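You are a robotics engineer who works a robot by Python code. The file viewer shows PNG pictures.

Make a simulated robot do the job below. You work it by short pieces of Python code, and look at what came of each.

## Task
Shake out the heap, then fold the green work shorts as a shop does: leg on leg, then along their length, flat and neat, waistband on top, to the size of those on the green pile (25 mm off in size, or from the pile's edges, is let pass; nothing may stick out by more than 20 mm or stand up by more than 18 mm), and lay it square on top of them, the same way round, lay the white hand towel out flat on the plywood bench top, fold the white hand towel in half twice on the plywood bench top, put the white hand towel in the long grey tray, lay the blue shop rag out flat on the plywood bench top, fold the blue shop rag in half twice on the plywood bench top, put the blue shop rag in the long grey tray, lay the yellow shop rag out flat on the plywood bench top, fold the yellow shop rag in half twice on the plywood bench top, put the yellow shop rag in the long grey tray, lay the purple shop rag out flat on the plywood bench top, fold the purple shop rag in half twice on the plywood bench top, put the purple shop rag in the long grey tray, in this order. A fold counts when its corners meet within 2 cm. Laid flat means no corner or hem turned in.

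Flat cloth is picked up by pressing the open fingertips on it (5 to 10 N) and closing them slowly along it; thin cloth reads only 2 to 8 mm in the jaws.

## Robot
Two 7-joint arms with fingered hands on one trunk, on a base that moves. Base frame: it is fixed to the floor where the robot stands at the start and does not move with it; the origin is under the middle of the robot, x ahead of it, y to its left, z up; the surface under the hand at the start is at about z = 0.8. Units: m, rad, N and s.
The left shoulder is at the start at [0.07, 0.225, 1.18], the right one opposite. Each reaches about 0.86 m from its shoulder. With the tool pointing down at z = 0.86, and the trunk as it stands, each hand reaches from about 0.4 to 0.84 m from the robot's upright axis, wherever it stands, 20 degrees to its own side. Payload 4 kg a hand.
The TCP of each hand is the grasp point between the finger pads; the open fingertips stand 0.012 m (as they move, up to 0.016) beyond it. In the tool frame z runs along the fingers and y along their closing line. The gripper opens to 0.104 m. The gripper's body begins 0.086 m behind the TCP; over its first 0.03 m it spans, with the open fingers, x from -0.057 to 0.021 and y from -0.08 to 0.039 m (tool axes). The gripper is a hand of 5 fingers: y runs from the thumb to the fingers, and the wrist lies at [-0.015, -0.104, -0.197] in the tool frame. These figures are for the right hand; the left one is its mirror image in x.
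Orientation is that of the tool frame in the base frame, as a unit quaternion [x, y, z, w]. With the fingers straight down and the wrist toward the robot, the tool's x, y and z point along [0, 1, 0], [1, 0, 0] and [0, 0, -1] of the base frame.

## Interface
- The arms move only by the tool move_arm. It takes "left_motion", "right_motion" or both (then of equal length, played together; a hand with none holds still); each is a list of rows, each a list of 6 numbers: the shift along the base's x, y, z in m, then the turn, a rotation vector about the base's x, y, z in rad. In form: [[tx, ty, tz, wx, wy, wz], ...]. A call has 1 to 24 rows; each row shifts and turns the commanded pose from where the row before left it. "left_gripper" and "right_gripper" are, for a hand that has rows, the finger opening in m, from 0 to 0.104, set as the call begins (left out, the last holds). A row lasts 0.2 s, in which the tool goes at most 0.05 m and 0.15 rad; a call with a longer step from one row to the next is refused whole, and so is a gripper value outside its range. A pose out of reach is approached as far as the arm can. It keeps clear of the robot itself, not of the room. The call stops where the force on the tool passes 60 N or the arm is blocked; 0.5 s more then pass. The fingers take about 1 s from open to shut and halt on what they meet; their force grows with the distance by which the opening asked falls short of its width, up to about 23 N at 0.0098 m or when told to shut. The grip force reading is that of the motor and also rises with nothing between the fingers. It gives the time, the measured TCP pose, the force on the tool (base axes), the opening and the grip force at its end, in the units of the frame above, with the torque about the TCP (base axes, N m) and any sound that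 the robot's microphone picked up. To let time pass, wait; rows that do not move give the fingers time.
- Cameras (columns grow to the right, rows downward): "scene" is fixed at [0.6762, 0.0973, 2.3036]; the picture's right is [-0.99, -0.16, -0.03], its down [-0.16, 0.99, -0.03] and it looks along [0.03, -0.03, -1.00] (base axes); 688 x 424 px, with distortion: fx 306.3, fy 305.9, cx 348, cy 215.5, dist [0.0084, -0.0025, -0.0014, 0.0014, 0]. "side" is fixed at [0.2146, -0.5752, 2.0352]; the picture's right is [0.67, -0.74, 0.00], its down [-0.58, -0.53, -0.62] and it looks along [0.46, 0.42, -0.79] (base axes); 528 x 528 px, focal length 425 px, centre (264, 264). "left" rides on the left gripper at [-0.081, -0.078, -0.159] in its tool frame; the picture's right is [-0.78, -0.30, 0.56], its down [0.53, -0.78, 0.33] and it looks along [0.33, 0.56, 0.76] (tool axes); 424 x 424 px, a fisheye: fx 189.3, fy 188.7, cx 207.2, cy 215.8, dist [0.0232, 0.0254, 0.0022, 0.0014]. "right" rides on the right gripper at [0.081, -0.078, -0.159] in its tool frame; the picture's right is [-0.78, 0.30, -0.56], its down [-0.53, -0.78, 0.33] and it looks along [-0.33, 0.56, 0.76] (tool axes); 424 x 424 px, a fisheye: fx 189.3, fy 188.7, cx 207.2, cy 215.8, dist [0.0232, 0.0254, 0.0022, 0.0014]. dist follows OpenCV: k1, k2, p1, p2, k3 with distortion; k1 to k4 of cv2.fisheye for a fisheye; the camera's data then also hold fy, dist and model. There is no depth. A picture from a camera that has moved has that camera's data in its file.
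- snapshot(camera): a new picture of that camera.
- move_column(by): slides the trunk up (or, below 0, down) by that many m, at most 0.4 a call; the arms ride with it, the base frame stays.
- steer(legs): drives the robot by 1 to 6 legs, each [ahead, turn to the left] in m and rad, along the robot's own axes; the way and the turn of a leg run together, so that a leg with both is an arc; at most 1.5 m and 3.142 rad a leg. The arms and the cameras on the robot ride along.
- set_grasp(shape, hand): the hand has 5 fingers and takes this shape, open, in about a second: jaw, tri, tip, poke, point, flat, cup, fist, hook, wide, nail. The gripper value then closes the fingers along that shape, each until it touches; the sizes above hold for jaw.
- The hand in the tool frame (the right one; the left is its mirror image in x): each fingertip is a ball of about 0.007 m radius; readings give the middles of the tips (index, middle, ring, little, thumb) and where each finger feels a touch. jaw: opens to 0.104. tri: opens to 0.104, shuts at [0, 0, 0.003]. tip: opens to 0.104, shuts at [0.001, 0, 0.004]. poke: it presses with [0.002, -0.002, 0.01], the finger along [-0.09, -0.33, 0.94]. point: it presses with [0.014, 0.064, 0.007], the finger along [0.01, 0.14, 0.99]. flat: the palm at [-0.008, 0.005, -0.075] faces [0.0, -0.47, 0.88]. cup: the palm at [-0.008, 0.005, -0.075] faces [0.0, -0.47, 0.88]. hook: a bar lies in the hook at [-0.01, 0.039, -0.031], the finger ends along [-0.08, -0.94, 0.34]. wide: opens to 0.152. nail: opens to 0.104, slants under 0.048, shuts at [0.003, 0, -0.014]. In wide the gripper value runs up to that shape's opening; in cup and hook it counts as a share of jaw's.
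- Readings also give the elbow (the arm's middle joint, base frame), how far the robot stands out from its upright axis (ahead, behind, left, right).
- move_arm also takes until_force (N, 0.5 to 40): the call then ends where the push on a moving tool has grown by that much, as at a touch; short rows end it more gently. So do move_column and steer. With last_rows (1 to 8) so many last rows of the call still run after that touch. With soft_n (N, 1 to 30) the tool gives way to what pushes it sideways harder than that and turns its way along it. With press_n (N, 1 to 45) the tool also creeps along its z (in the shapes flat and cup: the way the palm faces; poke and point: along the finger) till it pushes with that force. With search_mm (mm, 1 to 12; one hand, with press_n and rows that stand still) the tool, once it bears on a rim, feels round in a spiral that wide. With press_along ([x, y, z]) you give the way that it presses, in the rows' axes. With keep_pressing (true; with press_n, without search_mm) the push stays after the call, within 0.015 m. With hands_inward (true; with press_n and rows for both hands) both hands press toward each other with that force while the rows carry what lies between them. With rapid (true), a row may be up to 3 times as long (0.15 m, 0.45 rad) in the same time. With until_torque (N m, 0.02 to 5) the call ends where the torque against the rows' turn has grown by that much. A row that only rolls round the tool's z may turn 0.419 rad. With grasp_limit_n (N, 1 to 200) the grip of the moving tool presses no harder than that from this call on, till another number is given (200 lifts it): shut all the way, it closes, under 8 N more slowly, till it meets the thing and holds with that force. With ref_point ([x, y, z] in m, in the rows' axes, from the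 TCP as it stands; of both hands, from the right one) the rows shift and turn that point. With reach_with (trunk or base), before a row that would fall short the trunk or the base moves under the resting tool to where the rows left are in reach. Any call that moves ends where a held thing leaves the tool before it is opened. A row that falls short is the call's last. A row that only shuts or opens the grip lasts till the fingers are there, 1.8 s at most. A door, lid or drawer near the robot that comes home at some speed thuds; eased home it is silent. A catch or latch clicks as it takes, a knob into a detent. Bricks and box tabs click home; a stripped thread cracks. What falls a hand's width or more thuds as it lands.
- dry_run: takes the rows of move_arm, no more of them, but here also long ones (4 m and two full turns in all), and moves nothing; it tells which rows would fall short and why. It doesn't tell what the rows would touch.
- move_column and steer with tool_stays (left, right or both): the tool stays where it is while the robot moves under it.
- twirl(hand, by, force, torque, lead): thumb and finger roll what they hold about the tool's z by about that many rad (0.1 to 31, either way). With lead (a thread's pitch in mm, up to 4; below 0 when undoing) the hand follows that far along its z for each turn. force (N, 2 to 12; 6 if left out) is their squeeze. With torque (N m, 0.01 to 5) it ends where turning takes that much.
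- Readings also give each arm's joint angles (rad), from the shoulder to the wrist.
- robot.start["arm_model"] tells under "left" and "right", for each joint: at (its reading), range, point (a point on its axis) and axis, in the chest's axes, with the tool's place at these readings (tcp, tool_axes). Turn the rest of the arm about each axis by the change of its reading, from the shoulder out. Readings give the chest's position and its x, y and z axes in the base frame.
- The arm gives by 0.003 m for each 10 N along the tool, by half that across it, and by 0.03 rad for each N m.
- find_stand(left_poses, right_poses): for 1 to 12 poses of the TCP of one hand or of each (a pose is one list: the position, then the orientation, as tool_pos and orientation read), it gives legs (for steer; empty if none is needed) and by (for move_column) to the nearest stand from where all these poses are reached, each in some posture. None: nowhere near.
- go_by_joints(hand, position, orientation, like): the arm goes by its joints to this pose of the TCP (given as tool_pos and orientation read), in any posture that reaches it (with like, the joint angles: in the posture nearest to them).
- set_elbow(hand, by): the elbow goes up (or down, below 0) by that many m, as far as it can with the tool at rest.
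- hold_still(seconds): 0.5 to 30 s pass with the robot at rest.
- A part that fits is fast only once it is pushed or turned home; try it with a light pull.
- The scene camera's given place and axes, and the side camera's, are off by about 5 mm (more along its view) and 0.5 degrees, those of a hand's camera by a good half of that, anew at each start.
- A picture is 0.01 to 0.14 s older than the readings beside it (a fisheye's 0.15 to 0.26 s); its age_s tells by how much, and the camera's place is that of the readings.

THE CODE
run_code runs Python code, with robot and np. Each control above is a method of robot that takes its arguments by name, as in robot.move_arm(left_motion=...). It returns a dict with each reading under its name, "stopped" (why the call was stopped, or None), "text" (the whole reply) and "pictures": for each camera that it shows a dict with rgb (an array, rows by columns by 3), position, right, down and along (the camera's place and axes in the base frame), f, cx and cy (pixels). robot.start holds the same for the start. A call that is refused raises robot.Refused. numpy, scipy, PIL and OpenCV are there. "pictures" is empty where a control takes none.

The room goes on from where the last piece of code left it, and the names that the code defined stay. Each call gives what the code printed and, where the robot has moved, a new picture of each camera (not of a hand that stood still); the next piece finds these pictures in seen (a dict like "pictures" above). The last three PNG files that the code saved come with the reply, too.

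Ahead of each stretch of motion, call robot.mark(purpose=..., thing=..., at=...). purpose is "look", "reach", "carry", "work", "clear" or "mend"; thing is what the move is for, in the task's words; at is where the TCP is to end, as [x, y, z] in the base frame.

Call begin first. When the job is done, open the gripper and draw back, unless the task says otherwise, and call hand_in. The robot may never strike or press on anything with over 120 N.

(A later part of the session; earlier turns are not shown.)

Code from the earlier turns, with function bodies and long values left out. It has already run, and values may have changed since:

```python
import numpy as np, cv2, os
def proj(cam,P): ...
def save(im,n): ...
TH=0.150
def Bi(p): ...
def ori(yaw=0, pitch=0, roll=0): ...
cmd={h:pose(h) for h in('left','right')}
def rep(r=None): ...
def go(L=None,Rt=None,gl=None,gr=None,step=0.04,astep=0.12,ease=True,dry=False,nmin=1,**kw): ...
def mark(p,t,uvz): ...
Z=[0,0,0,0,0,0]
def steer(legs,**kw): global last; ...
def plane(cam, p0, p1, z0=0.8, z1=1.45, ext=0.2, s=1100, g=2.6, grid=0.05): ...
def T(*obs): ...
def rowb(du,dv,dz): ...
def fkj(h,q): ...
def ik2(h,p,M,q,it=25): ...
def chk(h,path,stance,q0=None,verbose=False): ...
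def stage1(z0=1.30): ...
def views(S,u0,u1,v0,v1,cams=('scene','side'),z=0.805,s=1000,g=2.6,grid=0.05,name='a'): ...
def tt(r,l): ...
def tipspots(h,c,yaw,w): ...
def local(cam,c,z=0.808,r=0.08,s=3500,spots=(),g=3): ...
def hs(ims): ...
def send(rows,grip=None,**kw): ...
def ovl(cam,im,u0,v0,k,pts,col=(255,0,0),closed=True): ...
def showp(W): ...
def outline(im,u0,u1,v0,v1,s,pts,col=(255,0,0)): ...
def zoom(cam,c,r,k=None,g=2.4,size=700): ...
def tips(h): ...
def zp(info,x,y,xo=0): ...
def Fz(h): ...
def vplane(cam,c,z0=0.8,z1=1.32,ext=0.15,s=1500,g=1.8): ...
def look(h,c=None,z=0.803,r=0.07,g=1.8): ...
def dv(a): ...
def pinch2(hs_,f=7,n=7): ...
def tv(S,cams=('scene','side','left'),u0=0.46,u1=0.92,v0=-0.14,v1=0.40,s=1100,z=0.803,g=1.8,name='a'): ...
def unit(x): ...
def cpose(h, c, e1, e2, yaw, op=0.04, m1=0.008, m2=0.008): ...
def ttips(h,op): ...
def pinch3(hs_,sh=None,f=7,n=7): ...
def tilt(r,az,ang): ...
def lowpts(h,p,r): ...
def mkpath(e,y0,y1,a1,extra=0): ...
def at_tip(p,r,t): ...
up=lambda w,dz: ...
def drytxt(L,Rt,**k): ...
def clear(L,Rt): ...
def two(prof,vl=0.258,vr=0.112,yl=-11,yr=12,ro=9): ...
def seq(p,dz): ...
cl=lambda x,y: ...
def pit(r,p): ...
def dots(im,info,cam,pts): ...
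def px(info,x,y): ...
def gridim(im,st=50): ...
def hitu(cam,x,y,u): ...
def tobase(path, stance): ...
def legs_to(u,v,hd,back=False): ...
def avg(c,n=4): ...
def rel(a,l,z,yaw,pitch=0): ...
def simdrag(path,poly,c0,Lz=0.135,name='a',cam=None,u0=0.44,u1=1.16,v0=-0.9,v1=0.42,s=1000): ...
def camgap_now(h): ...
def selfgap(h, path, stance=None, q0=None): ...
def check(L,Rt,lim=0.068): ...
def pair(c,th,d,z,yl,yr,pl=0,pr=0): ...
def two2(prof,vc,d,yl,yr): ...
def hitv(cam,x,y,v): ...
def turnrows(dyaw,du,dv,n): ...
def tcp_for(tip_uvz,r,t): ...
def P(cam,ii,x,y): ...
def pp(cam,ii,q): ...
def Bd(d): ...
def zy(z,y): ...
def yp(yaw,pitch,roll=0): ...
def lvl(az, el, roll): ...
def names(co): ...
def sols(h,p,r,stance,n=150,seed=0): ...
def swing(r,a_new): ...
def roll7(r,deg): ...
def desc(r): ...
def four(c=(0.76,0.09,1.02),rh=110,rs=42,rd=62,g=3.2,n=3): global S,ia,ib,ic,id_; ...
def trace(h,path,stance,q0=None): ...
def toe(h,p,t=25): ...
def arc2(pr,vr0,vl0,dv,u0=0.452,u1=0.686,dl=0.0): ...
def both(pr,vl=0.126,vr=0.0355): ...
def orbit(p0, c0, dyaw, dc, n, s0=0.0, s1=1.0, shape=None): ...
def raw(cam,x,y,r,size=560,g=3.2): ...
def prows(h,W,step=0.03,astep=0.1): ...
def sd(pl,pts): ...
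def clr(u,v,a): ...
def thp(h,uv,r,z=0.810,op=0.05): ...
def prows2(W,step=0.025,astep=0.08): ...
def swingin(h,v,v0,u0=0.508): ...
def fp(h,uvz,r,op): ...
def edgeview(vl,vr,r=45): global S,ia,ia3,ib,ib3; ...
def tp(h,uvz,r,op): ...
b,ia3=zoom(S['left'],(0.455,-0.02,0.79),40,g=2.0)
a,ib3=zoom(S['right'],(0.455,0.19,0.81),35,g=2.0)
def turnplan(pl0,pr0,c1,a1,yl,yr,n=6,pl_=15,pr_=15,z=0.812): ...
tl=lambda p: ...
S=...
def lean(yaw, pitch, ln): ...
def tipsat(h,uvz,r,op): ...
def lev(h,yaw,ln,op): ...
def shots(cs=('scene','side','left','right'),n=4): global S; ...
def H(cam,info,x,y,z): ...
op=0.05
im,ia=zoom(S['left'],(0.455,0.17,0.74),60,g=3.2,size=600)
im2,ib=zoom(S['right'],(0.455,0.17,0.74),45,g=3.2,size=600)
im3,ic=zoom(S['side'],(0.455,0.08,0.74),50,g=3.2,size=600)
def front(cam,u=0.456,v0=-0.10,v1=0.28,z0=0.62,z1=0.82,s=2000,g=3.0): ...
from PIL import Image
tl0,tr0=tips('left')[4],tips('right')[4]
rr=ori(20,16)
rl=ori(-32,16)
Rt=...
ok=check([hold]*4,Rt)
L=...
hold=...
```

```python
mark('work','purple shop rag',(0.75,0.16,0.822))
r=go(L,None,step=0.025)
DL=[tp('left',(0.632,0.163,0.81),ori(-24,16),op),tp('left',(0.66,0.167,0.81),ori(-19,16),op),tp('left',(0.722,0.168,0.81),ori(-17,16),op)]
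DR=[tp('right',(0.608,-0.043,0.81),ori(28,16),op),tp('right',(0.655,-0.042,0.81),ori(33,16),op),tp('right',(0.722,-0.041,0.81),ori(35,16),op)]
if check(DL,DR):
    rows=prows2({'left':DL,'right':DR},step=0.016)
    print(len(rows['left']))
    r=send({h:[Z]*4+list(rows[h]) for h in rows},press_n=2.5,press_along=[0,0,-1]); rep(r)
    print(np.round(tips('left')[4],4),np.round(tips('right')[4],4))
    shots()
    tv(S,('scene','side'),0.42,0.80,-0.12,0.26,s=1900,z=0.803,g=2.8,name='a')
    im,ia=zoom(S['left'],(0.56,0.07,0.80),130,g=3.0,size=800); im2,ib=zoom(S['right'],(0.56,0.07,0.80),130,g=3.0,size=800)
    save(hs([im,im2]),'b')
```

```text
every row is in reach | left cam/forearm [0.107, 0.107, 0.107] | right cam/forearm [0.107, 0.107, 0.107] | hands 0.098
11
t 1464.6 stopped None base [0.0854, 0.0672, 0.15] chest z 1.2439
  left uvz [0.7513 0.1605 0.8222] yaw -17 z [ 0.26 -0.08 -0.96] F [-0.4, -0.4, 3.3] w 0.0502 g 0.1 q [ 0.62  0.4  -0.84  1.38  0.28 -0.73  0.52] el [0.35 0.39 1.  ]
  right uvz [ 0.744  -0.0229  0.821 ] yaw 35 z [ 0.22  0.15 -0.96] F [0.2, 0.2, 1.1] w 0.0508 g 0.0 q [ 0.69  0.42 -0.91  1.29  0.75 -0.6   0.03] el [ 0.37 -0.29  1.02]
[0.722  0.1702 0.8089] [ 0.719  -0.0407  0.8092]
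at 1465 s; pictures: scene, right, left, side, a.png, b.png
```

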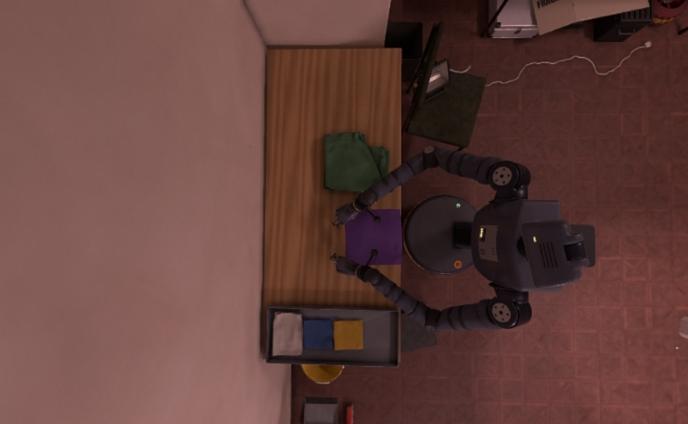

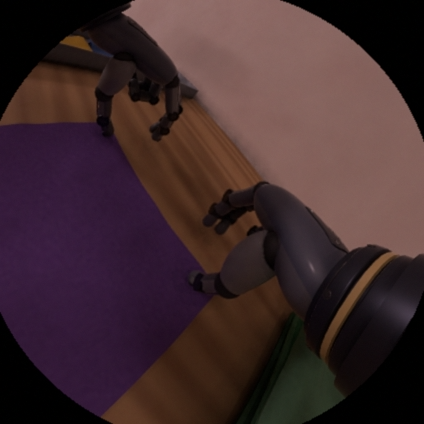

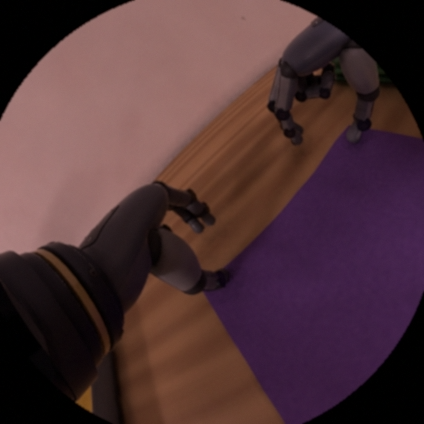

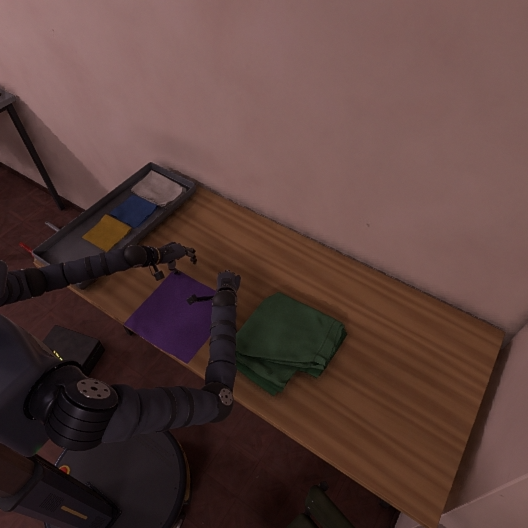

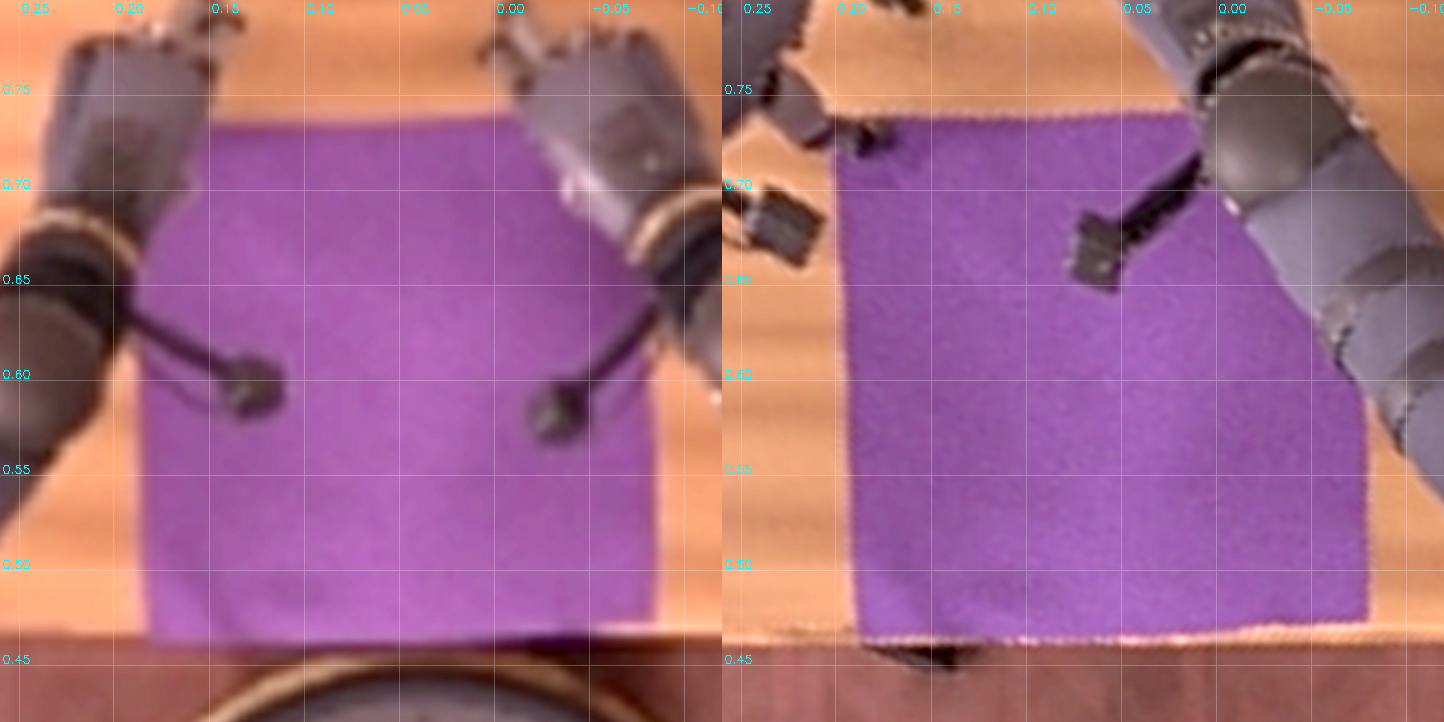

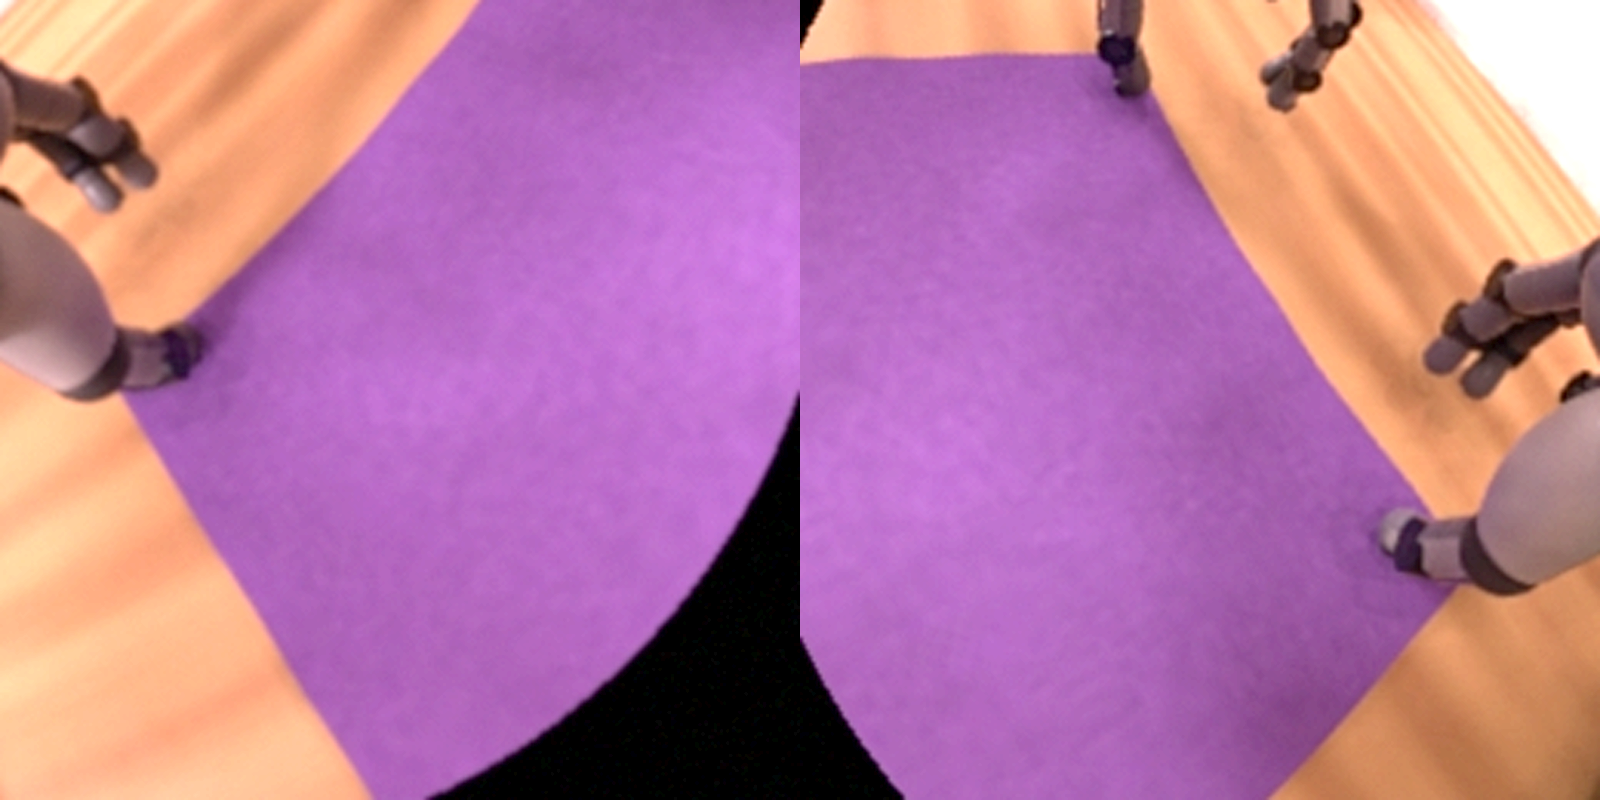

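```python
r=send({'left':[rowb(0.0075,0,0)]*3,'right':[rowb(0.0037,0,0)]*3},press_n=2.5,press_along=[0,0,-1])
mark('clear','purple shop rag',(0.62,0.16,0.90))
tl0,tr0=tips('left')[4],tips('right')[4]
L=[tp('left',(tl0[0],tl0[1],0.835),ori(-17,16),op),tp('left',(0.70,0.172,0.875),ori(-19,16),op),tp('left',(0.56,0.172,0.885),ori(-22,16),op)]
Rt=[tp('right',(tr0[0],tr0[1],0.835),ori(35,16),op),tp('right',(0.69,-0.048,0.875),ori(30,16),op),tp('right',(0.56,-0.058,0.885),ori(24,16),op)]
if check(L,Rt):
    r=go(L,Rt,step=0.03); rep(r)
    shots()
    tv(S,('scene','side'),0.42,0.80,-0.12,0.26,s=1900,z=0.802,g=2.8,name='a')
    tv(S,('left','right'),0.42,0.80,-0.12,0.26,s=1900,z=0.802,g=2.8,name='b')
```

```text
every row is in reach | left cam/forearm [0.107, 0.107, 0.107] | right cam/forearm [0.107, 0.107, 0.107] | hands 0.103
t 1468.0 stopped None base [0.0854, 0.0672, 0.15] chest z 1.2431
  left uvz [0.5876 0.1615 0.8944] yaw -22 z [ 0.25 -0.1  -0.96] F [-0.7, -0.5, 0.2] w 0.0503 g 0.1 q [ 0.35  0.68 -0.79  2.12  0.21 -1.04  0.67] el [0.27 0.48 1.  ]
  right uvz [ 0.5874 -0.0463  0.8952] yaw 24 z [ 0.25  0.11 -0.96] F [0.3, -0.6, 0.2] w 0.0505 g 0.0 q [ 0.3   0.64 -0.73  2.12  0.24 -1.04  0.58] el [ 0.26 -0.36  0.99]
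at 1468 s; pictures: scene, right, left, side, a.png, b.png
```

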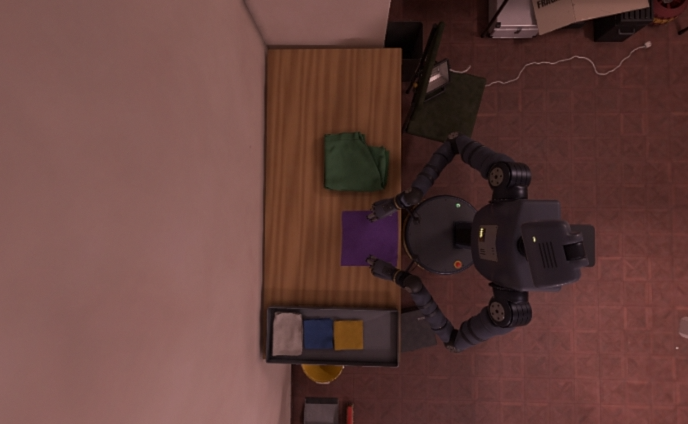

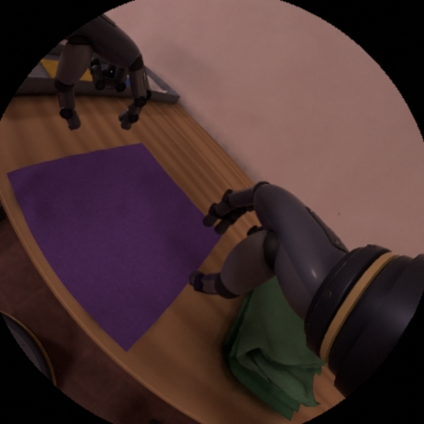

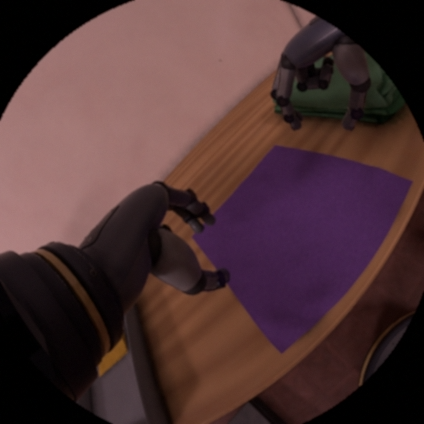

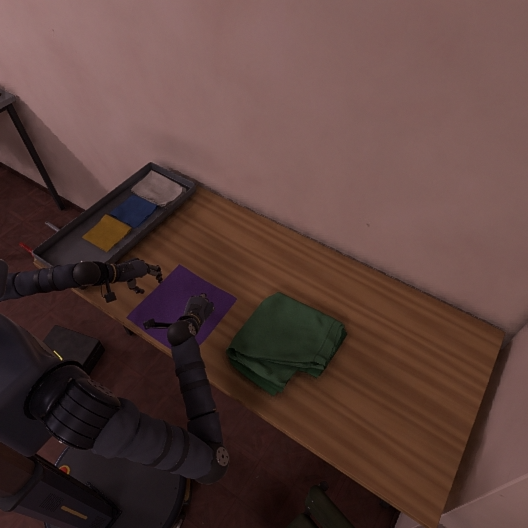

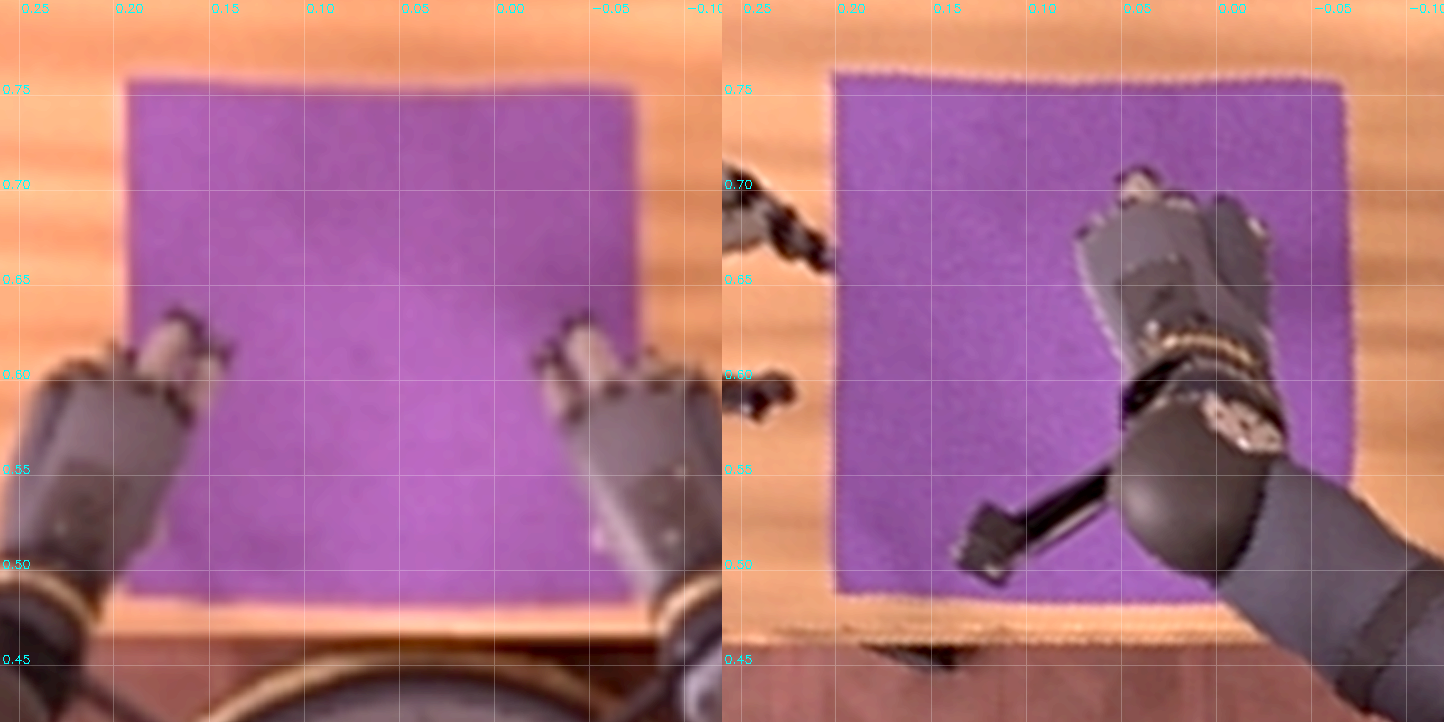

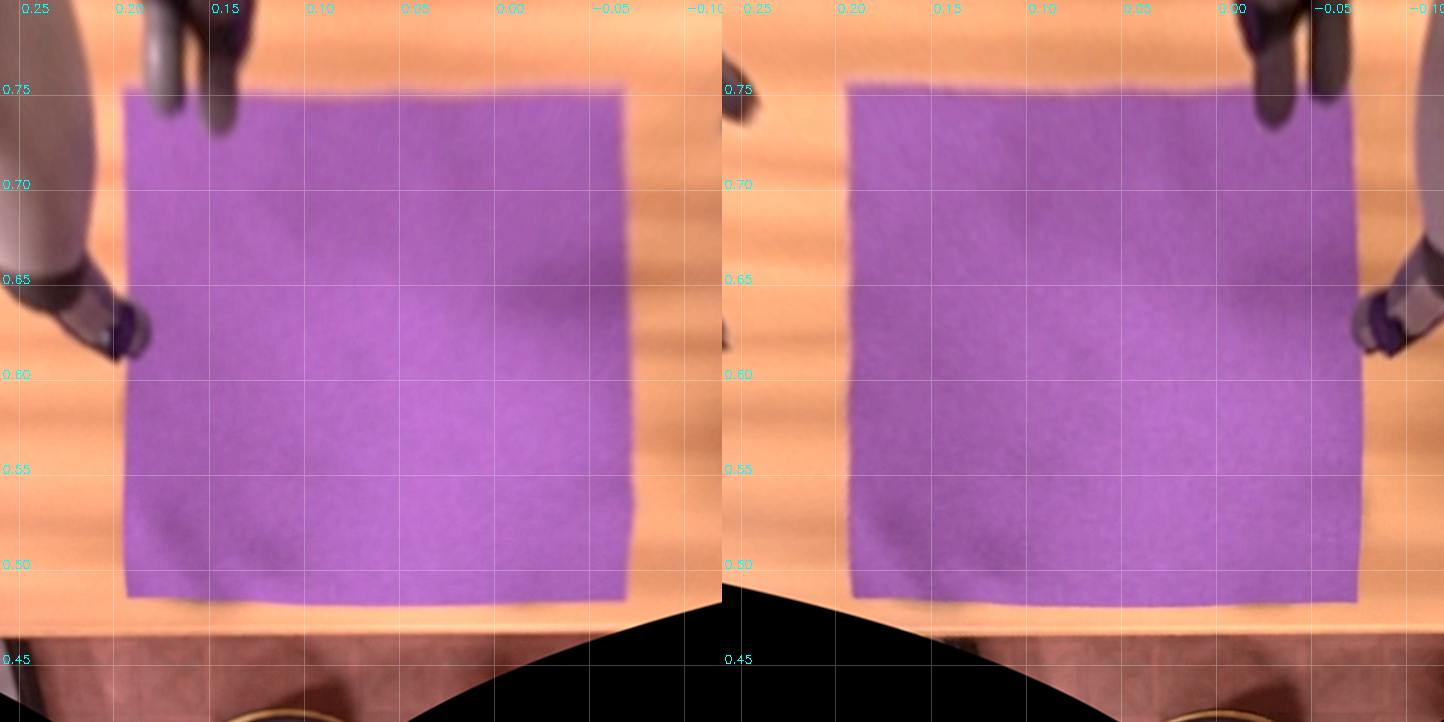

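```python
r=robot.hold_still(seconds=1.5)
mark('reach','purple shop rag',(0.548,0.162,0.823))
rl,rr=ori(-22,16),ori(24,16)
L=[tp('left',(0.525,0.172,0.84),rl,op),tp('left',(0.52,0.172,0.812),rl,op)]
Rt=[tp('right',(0.525,-0.052,0.84),rr,op),tp('right',(0.519,-0.051,0.812),rr,op)]
r=go(L,Rt,step=0.025)
mark('work','purple shop rag',(0.516,0.162,0.823))
r=send({'left':[Z]*4+[rowb(-0.0082,0,0)]*4,'right':[Z]*4+[rowb(-0.0078,0,0)]*4},press_n=2.5,press_along=[0,0,-1]); rep(r)
print(np.round(tips('left')[4],4),np.round(tips('right')[4],4))
shots()
tv(S,('left','right'),0.42,0.54,-0.10,0.22,s=2900,z=0.802,g=2.8,name='b')
im,ia=zoom(S['left'],(0.46,0.17,0.80),55,g=3.0,size=700); im2,ib=zoom(S['right'],(0.46,-0.05,0.80),55,g=3.0,size=700)
save(hs([im,im2]),'a')
```

```text
t 1473.0 stopped None base [0.0854, 0.0672, 0.15] chest z 1.2435
  left uvz [0.516  0.1614 0.8215] yaw -22 z [ 0.25 -0.1  -0.96] F [1.1, 0.0, 3.6] w 0.0506 g 0.0 q [ 0.07  0.7  -0.82  2.14 -0.08 -0.88  0.78] el [0.19 0.48 0.98]
  right uvz [ 0.5145 -0.0391  0.8209] yaw 24 z [ 0.25  0.11 -0.96] F [0.2, 0.3, 2.7] w 0.0507 g 0.0 q [ 0.03  0.64 -0.77  2.14 -0.06 -0.88  0.68] el [ 0.19 -0.36  0.97]
[0.4877 0.1721 0.8095] [ 0.4867 -0.0518  0.809 ]
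at 1473 s; pictures: scene, right, left, side, b.png, a.png
```

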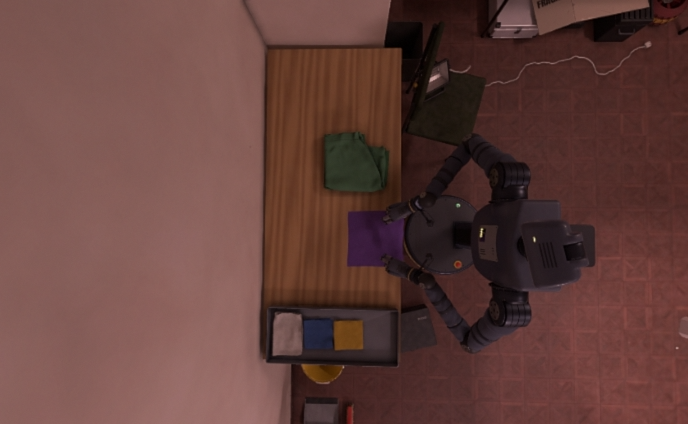

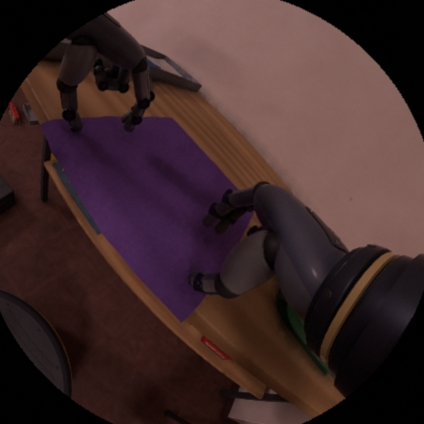

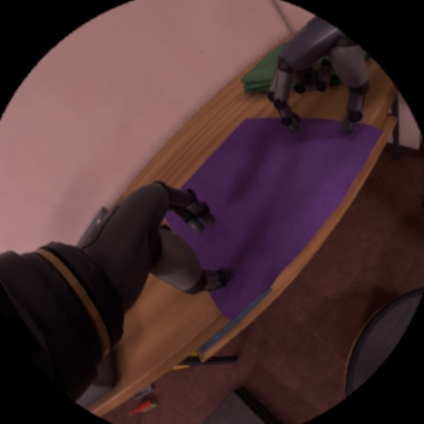

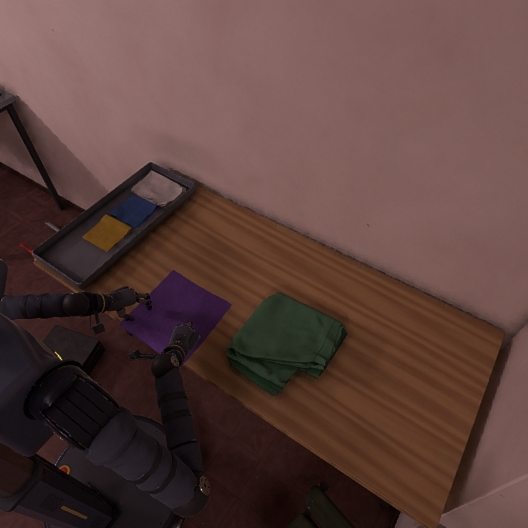

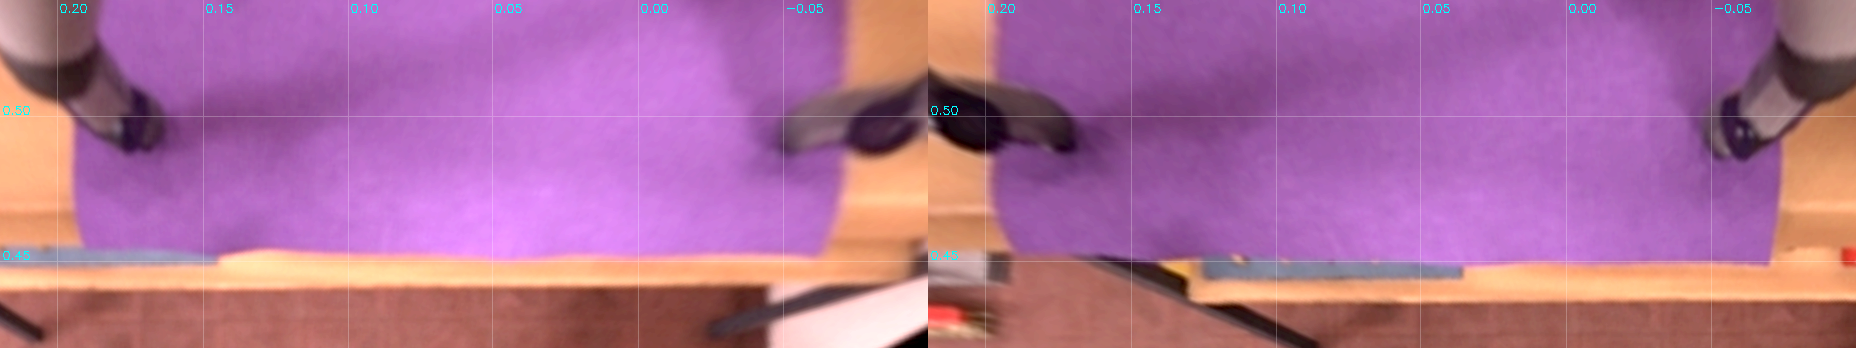

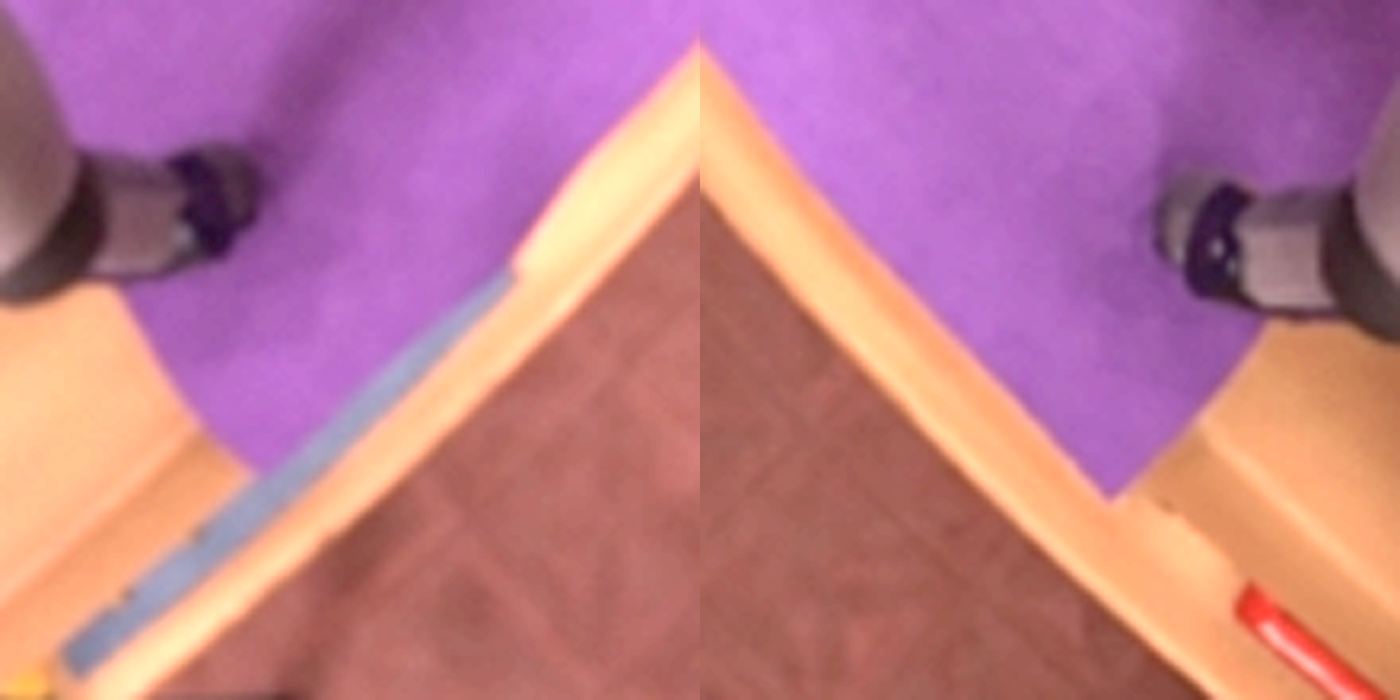

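```python
im3,ic=zoom(S['right'],(0.455,0.19,0.80),30,g=3.0,size=700); im4,id_=zoom(S['left'],(0.455,-0.07,0.80),30,g=3.0,size=700)
save(hs([im3,im4]),'b')
```

```text
at 1473 s; pictures: b.png
```

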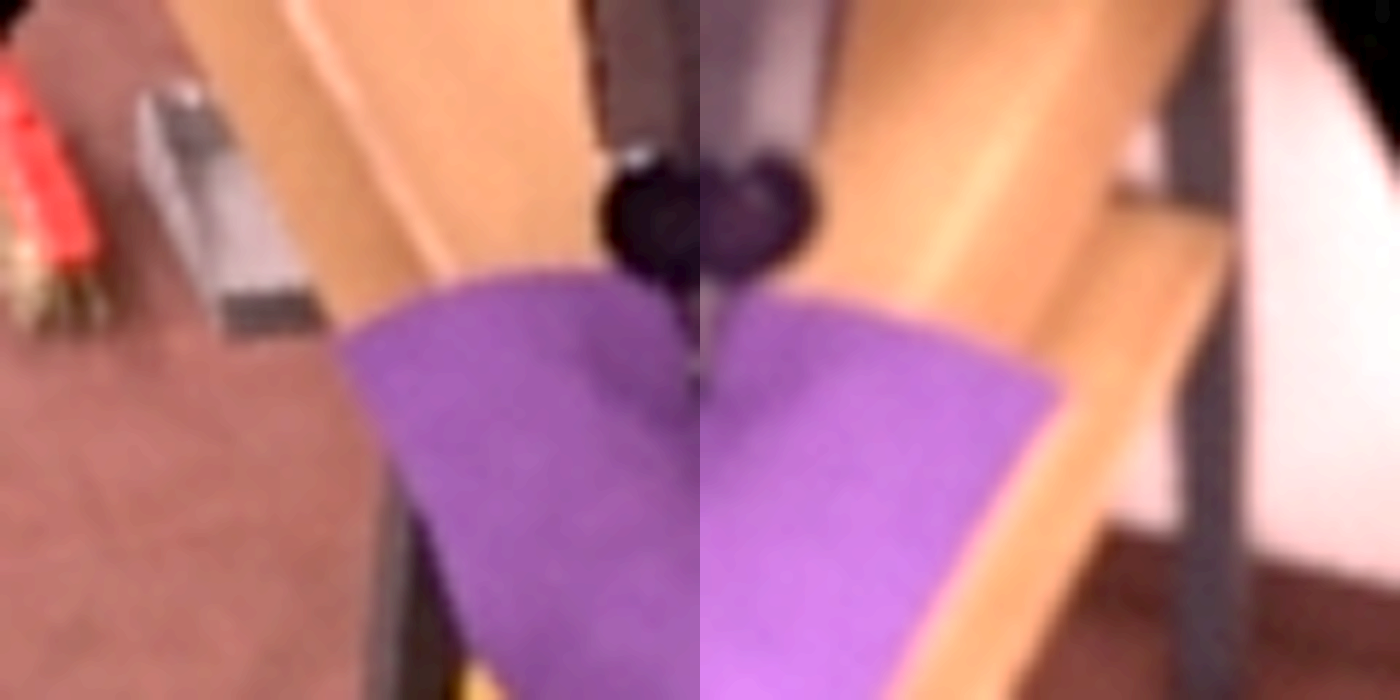

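```python
print('L',T(P(S['left'],ia,258,476),P(S['right'],ic,338,345)))
print('R',T(P(S['right'],ib,410,499),P(S['left'],id_,363,383)))
print('edge', H('left',ia,200,432,0.80),H('right',ib,505,430,0.80),H('right',ic,455,275,0.80),H('left',id_,222,310,0.80))
```

```text
L (array([0.4545, 0.1917, 0.8006]), array([0.001, 0.001]))
R (array([ 0.4545, -0.0731,  0.7938]), array([0.0014, 0.0014]))
edge [0.4682 0.196  0.8   ] [ 0.4694 -0.0765  0.8   ] [0.4698 0.2018 0.8   ] [ 0.4709 -0.0742  0.8   ]
at 1473 s; pictures: none, as the robot has not moved
```

```python
vl,vr=0.177,-0.058
def swing(h,v0,v,u0,yaw,op=0.044,ztop=0.769):
    return [tp(h,(u0,v0,0.83),ori(yaw,16),op),tp(h,(0.455,(v0+v)/2,0.842),toe(h,34,22),op),tp(h,(0.426,v,0.815),toe(h,54),op),tp(h,(0.426,v,0.778),toe(h,62),op),tp(h,(0.44,v,ztop),toe(h,62),op),tp(h,(0.4525,v,ztop),toe(h,62),op)]
L=swing('left',0.172,vl,0.4827,-22); Rt=swing('right',-0.052,vr,0.482,24)
print(check(L,Rt))
for w in L: print(np.round(tipsat('left',w[0],w[1],0.044),3).tolist())
```

```text
every row is in reach | left cam/forearm [0.107, 0.107, 0.106, 0.104, 0.104, 0.105] | right cam/forearm [0.107, 0.107, 0.107, 0.105, 0.105, 0.106] | hands 0.103
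True
[[0.532, 0.144, 0.845], [0.538, 0.158, 0.845], [0.483, 0.172, 0.83]]
[[0.502, 0.167, 0.876], [0.505, 0.182, 0.871], [0.455, 0.174, 0.842]]
[[0.458, 0.169, 0.863], [0.464, 0.184, 0.859], [0.426, 0.177, 0.815]]
[[0.451, 0.169, 0.83], [0.457, 0.184, 0.827], [0.426, 0.177, 0.778]]
[[0.465, 0.169, 0.821], [0.471, 0.184, 0.818], [0.44, 0.177, 0.769]]
[[0.478, 0.169, 0.821], [0.484, 0.184, 0.818], [0.452, 0.177, 0.769]]
at 1473 s; pictures: scene, side
```

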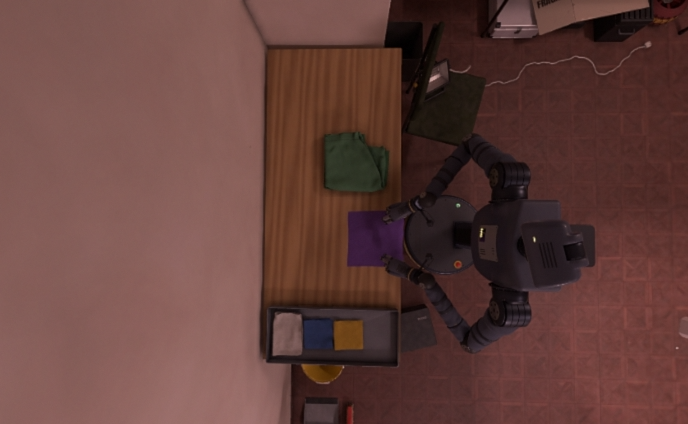

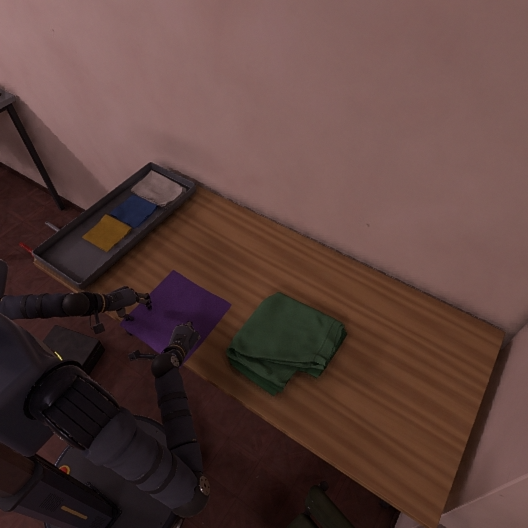

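```python
r=send({'left':[rowb(-0.0025,0,0)]*2,'right':[rowb(-0.002,0,0)]*2},press_n=2.5,press_along=[0,0,-1])
mark('reach','purple shop rag',(0.463,0.177,0.80))
r=go(L[:-1],Rt[:-1],gl=0.044,gr=0.044,step=0.025,astep=0.11)
r=go(L[-1:],Rt[-1:],step=0.008); rep(r)
print(np.round(tips('left')[[0,1,4]],4),np.round(tips('right')[[0,1,4]],4))
edgeview(vl,vr,45)
```

```text
t 1477.7 stopped None base [0.0854, 0.0672, 0.15] chest z 1.2431
  left uvz [0.4628 0.1783 0.7957] yaw 0 z [ 0.8  -0.42 -0.43] F [0.0, -0.5, -0.4] w 0.0438 g 0.0 q [-0.57 -0.01 -0.    1.62 -0.51  0.78  0.64] el [0.   0.28 0.96]
  right uvz [ 0.4651 -0.0581  0.7949] yaw -0 z [ 0.8   0.42 -0.43] F [-0.2, 0.2, 0.2] w 0.0449 g 0.0 q [-0.56  0.02 -0.06  1.62 -0.43  0.76  0.56] el [ 0.   -0.18  0.96]
[[0.4766 0.1684 0.8217]
 [0.4828 0.1842 0.8177]
 [0.4504 0.1767 0.7678]] [[ 0.4793 -0.0483  0.8212]
 [ 0.4857 -0.0648  0.8179]
 [ 0.4533 -0.0574  0.7674]]
at 1478 s; pictures: scene, right, left, side, a.png, b.png
```

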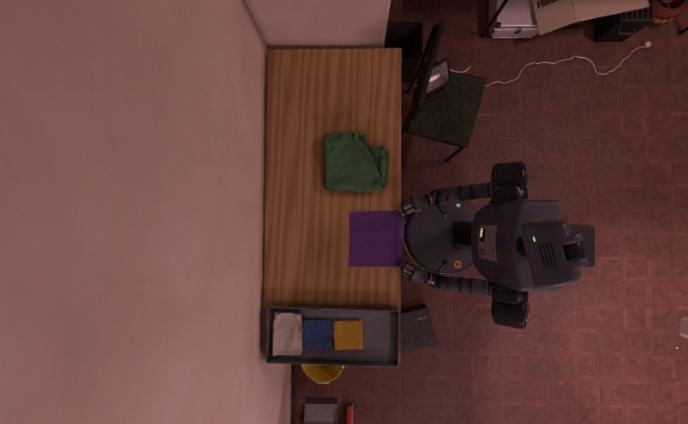

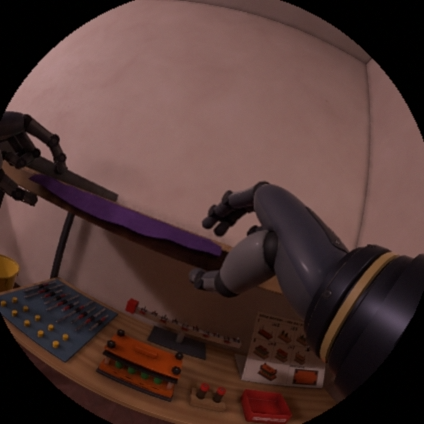

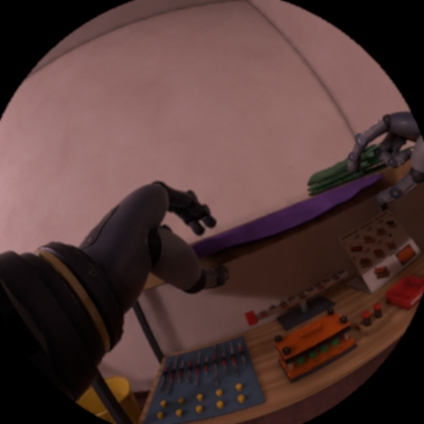

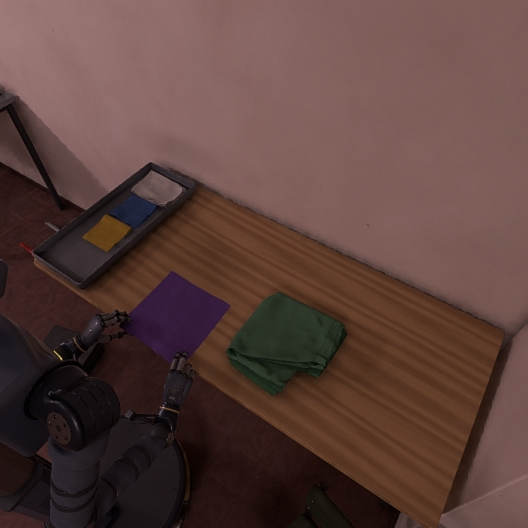

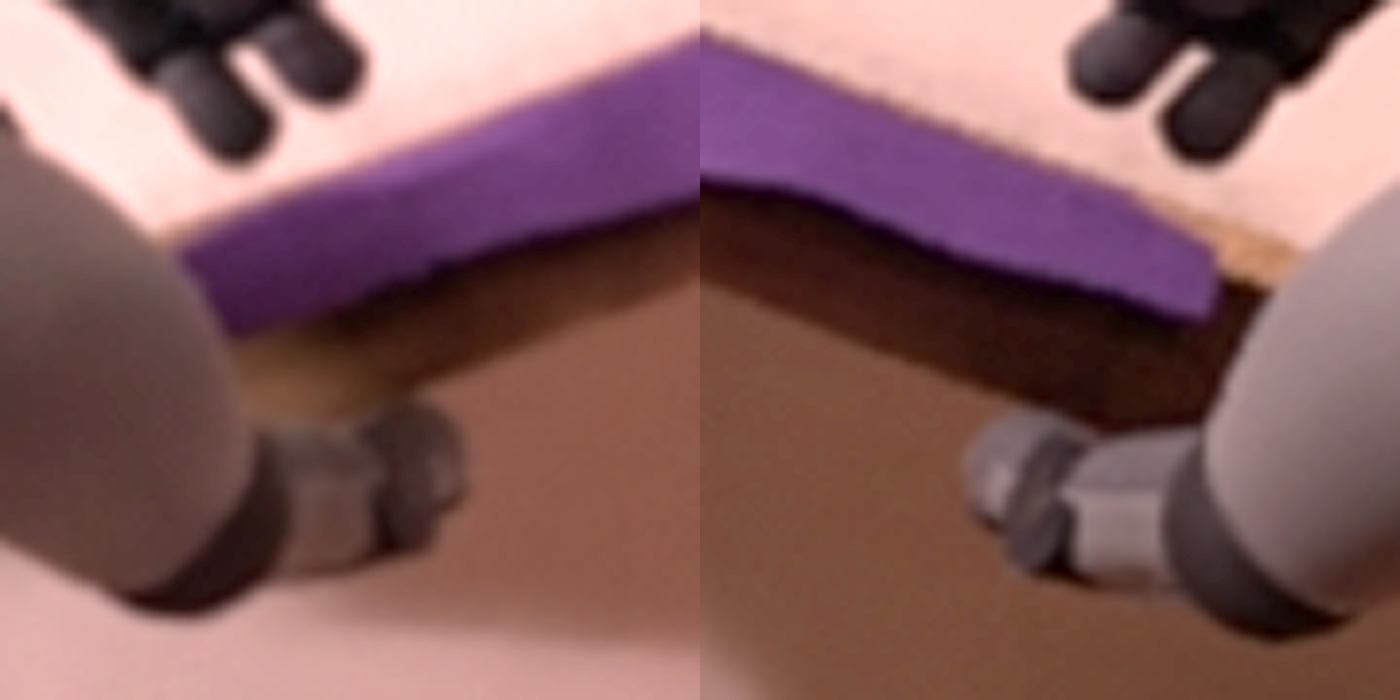

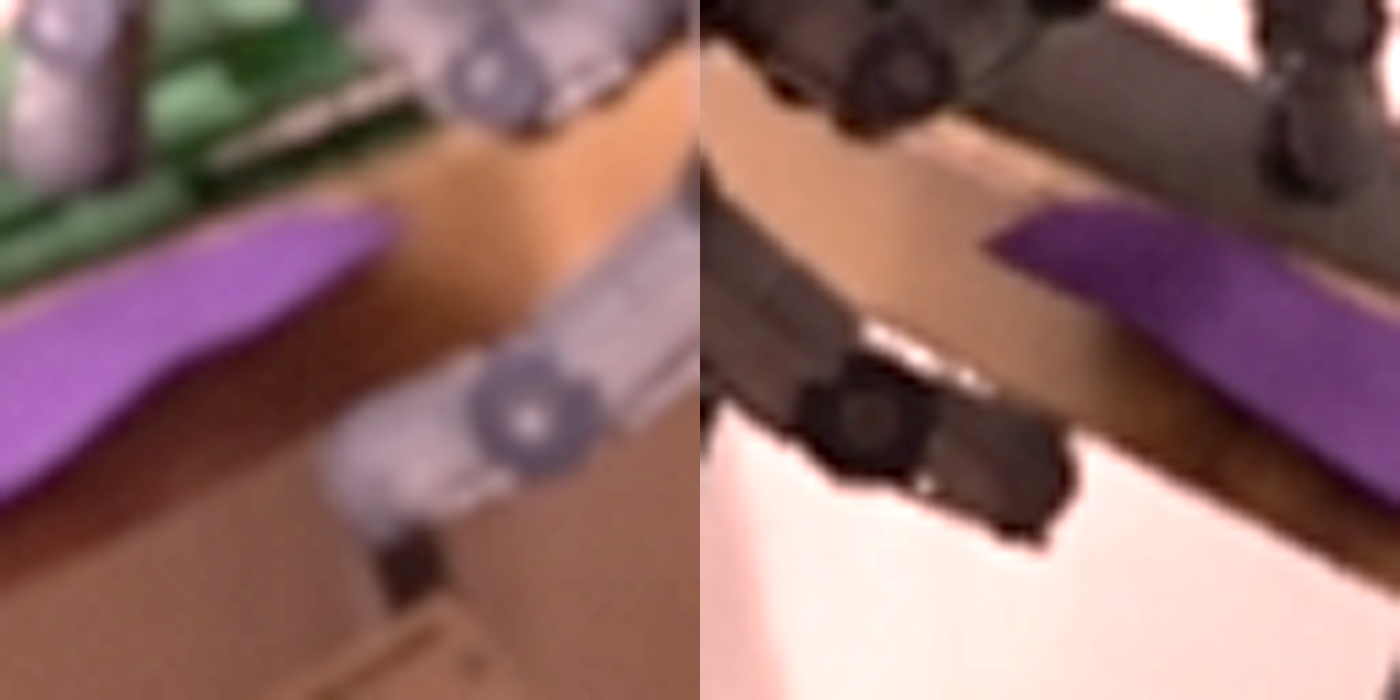

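```python
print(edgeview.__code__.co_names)
print('R corner',T(P(S['right'],ib,510,322),P(S['left'],ic,402,225)))
for v in (0.189,0.192,0.195): print('L corner at v',v,np.round(Bi(hitv(S['right'],*px(id_,285,243),v)),4) if True else '')
im,i5=zoom(S['side'],(0.455,0.18,0.80),16,g=3.2,size=600); im2,i6=zoom(S['scene'],(0.455,0.06,0.80),34,g=3.2,size=600); save(hs([im,im2]),'a')
```

```text
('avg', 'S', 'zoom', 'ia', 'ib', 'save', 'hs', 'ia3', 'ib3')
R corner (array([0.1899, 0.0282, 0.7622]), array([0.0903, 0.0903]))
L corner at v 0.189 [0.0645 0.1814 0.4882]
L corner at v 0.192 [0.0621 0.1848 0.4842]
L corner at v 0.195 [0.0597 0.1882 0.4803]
at 1478 s; pictures: a.png
```

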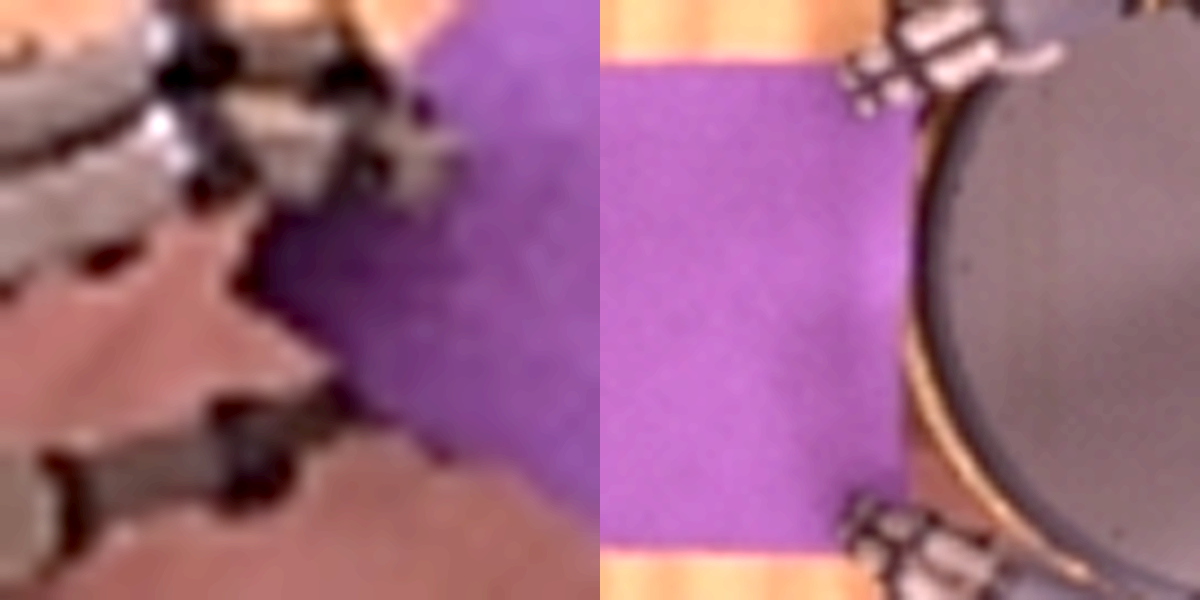

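```python
print('R corner',T(P(S['right'],ib,510,322),P(S['left'],ia3,402,225)))
print('L corner',T(P(S['right'],ib3,285,243),P(S['side'],i5,228,288)))
for v in (0.189,0.192,0.195): print('L corner at v',v,np.round(Bi(hitv(S['right'],*px(ib3,285,243),v)),4))
```

```text
R corner (array([ 0.454 , -0.0754,  0.7967]), array([0.001, 0.001]))
L corner (array([0.4538, 0.1996, 0.7938]), array([0.0014, 0.0014]))
L corner at v 0.189 [0.471  0.12   0.7942]
L corner at v 0.192 [0.4736 0.1226 0.794 ]
L corner at v 0.195 [0.4763 0.1252 0.7938]
at 1478 s; pictures: none, as the robot has not moved
```

```python
vl,vr=0.180,-0.059
A1={h:fp(h,(0.481,v,0.8125),toe(h,52),0.034) for h,v in (('left',vl),('right',vr))}
A2={h:fp(h,(0.4705,v,0.8115),toe(h,67),0.034) for h,v in (('left',vl),('right',vr))}
for A in (A1,A2): print(np.round(tipsat('left',A['left'][0],A['left'][1],0.034),4).tolist())
r=go([A1['left']],[A1['right']],step=0.01,astep=0.07)
r=send({'left':[Z]*4,'right':[Z]*4},{'left':0.034,'right':0.034},press_n=1.5,press_along=[0,0,-1],grasp_limit_n=8); rep(r)
print(np.round(tips('left')[[0,1,4]],4).tolist(),np.round(tips('right')[[0,1,4]],4).tolist())
edgeview(vl,vr,45)
```

```text
[[0.4784, 0.1728, 0.8146], [0.4837, 0.1873, 0.8104], [0.4508, 0.1804, 0.7752]]
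[[0.4674, 0.1728, 0.8128], [0.4736, 0.1873, 0.8102], [0.4509, 0.1804, 0.7676]]
t 1480.5 stopped None base [0.0854, 0.0672, 0.15] chest z 1.2433
  left uvz [0.4613 0.1817 0.7921] yaw 0 z [ 0.71 -0.42 -0.56] F [-0.2, -0.2, 1.6] w 0.035 g 0.1 q [-0.61  0.1  -0.09  1.76 -0.46  0.51  0.71] el [-0.01  0.31  0.96]
  right uvz [ 0.462  -0.0619  0.7923] yaw 0 z [ 0.71  0.42 -0.56] F [-0.3, -0.1, 1.4] w 0.0345 g 0.1 q [-0.61  0.11 -0.13  1.76 -0.37  0.48  0.61] el [-0.01 -0.21  0.96]
[[0.4764, 0.1731, 0.8106], [0.4813, 0.1866, 0.8072], [0.4486, 0.1805, 0.7716]] [[0.4768, -0.0521, 0.8112], [0.4824, -0.068, 0.8074], [0.449, -0.0605, 0.7704]]
at 1481 s; pictures: scene, right, left, side, a.png, b.png
```

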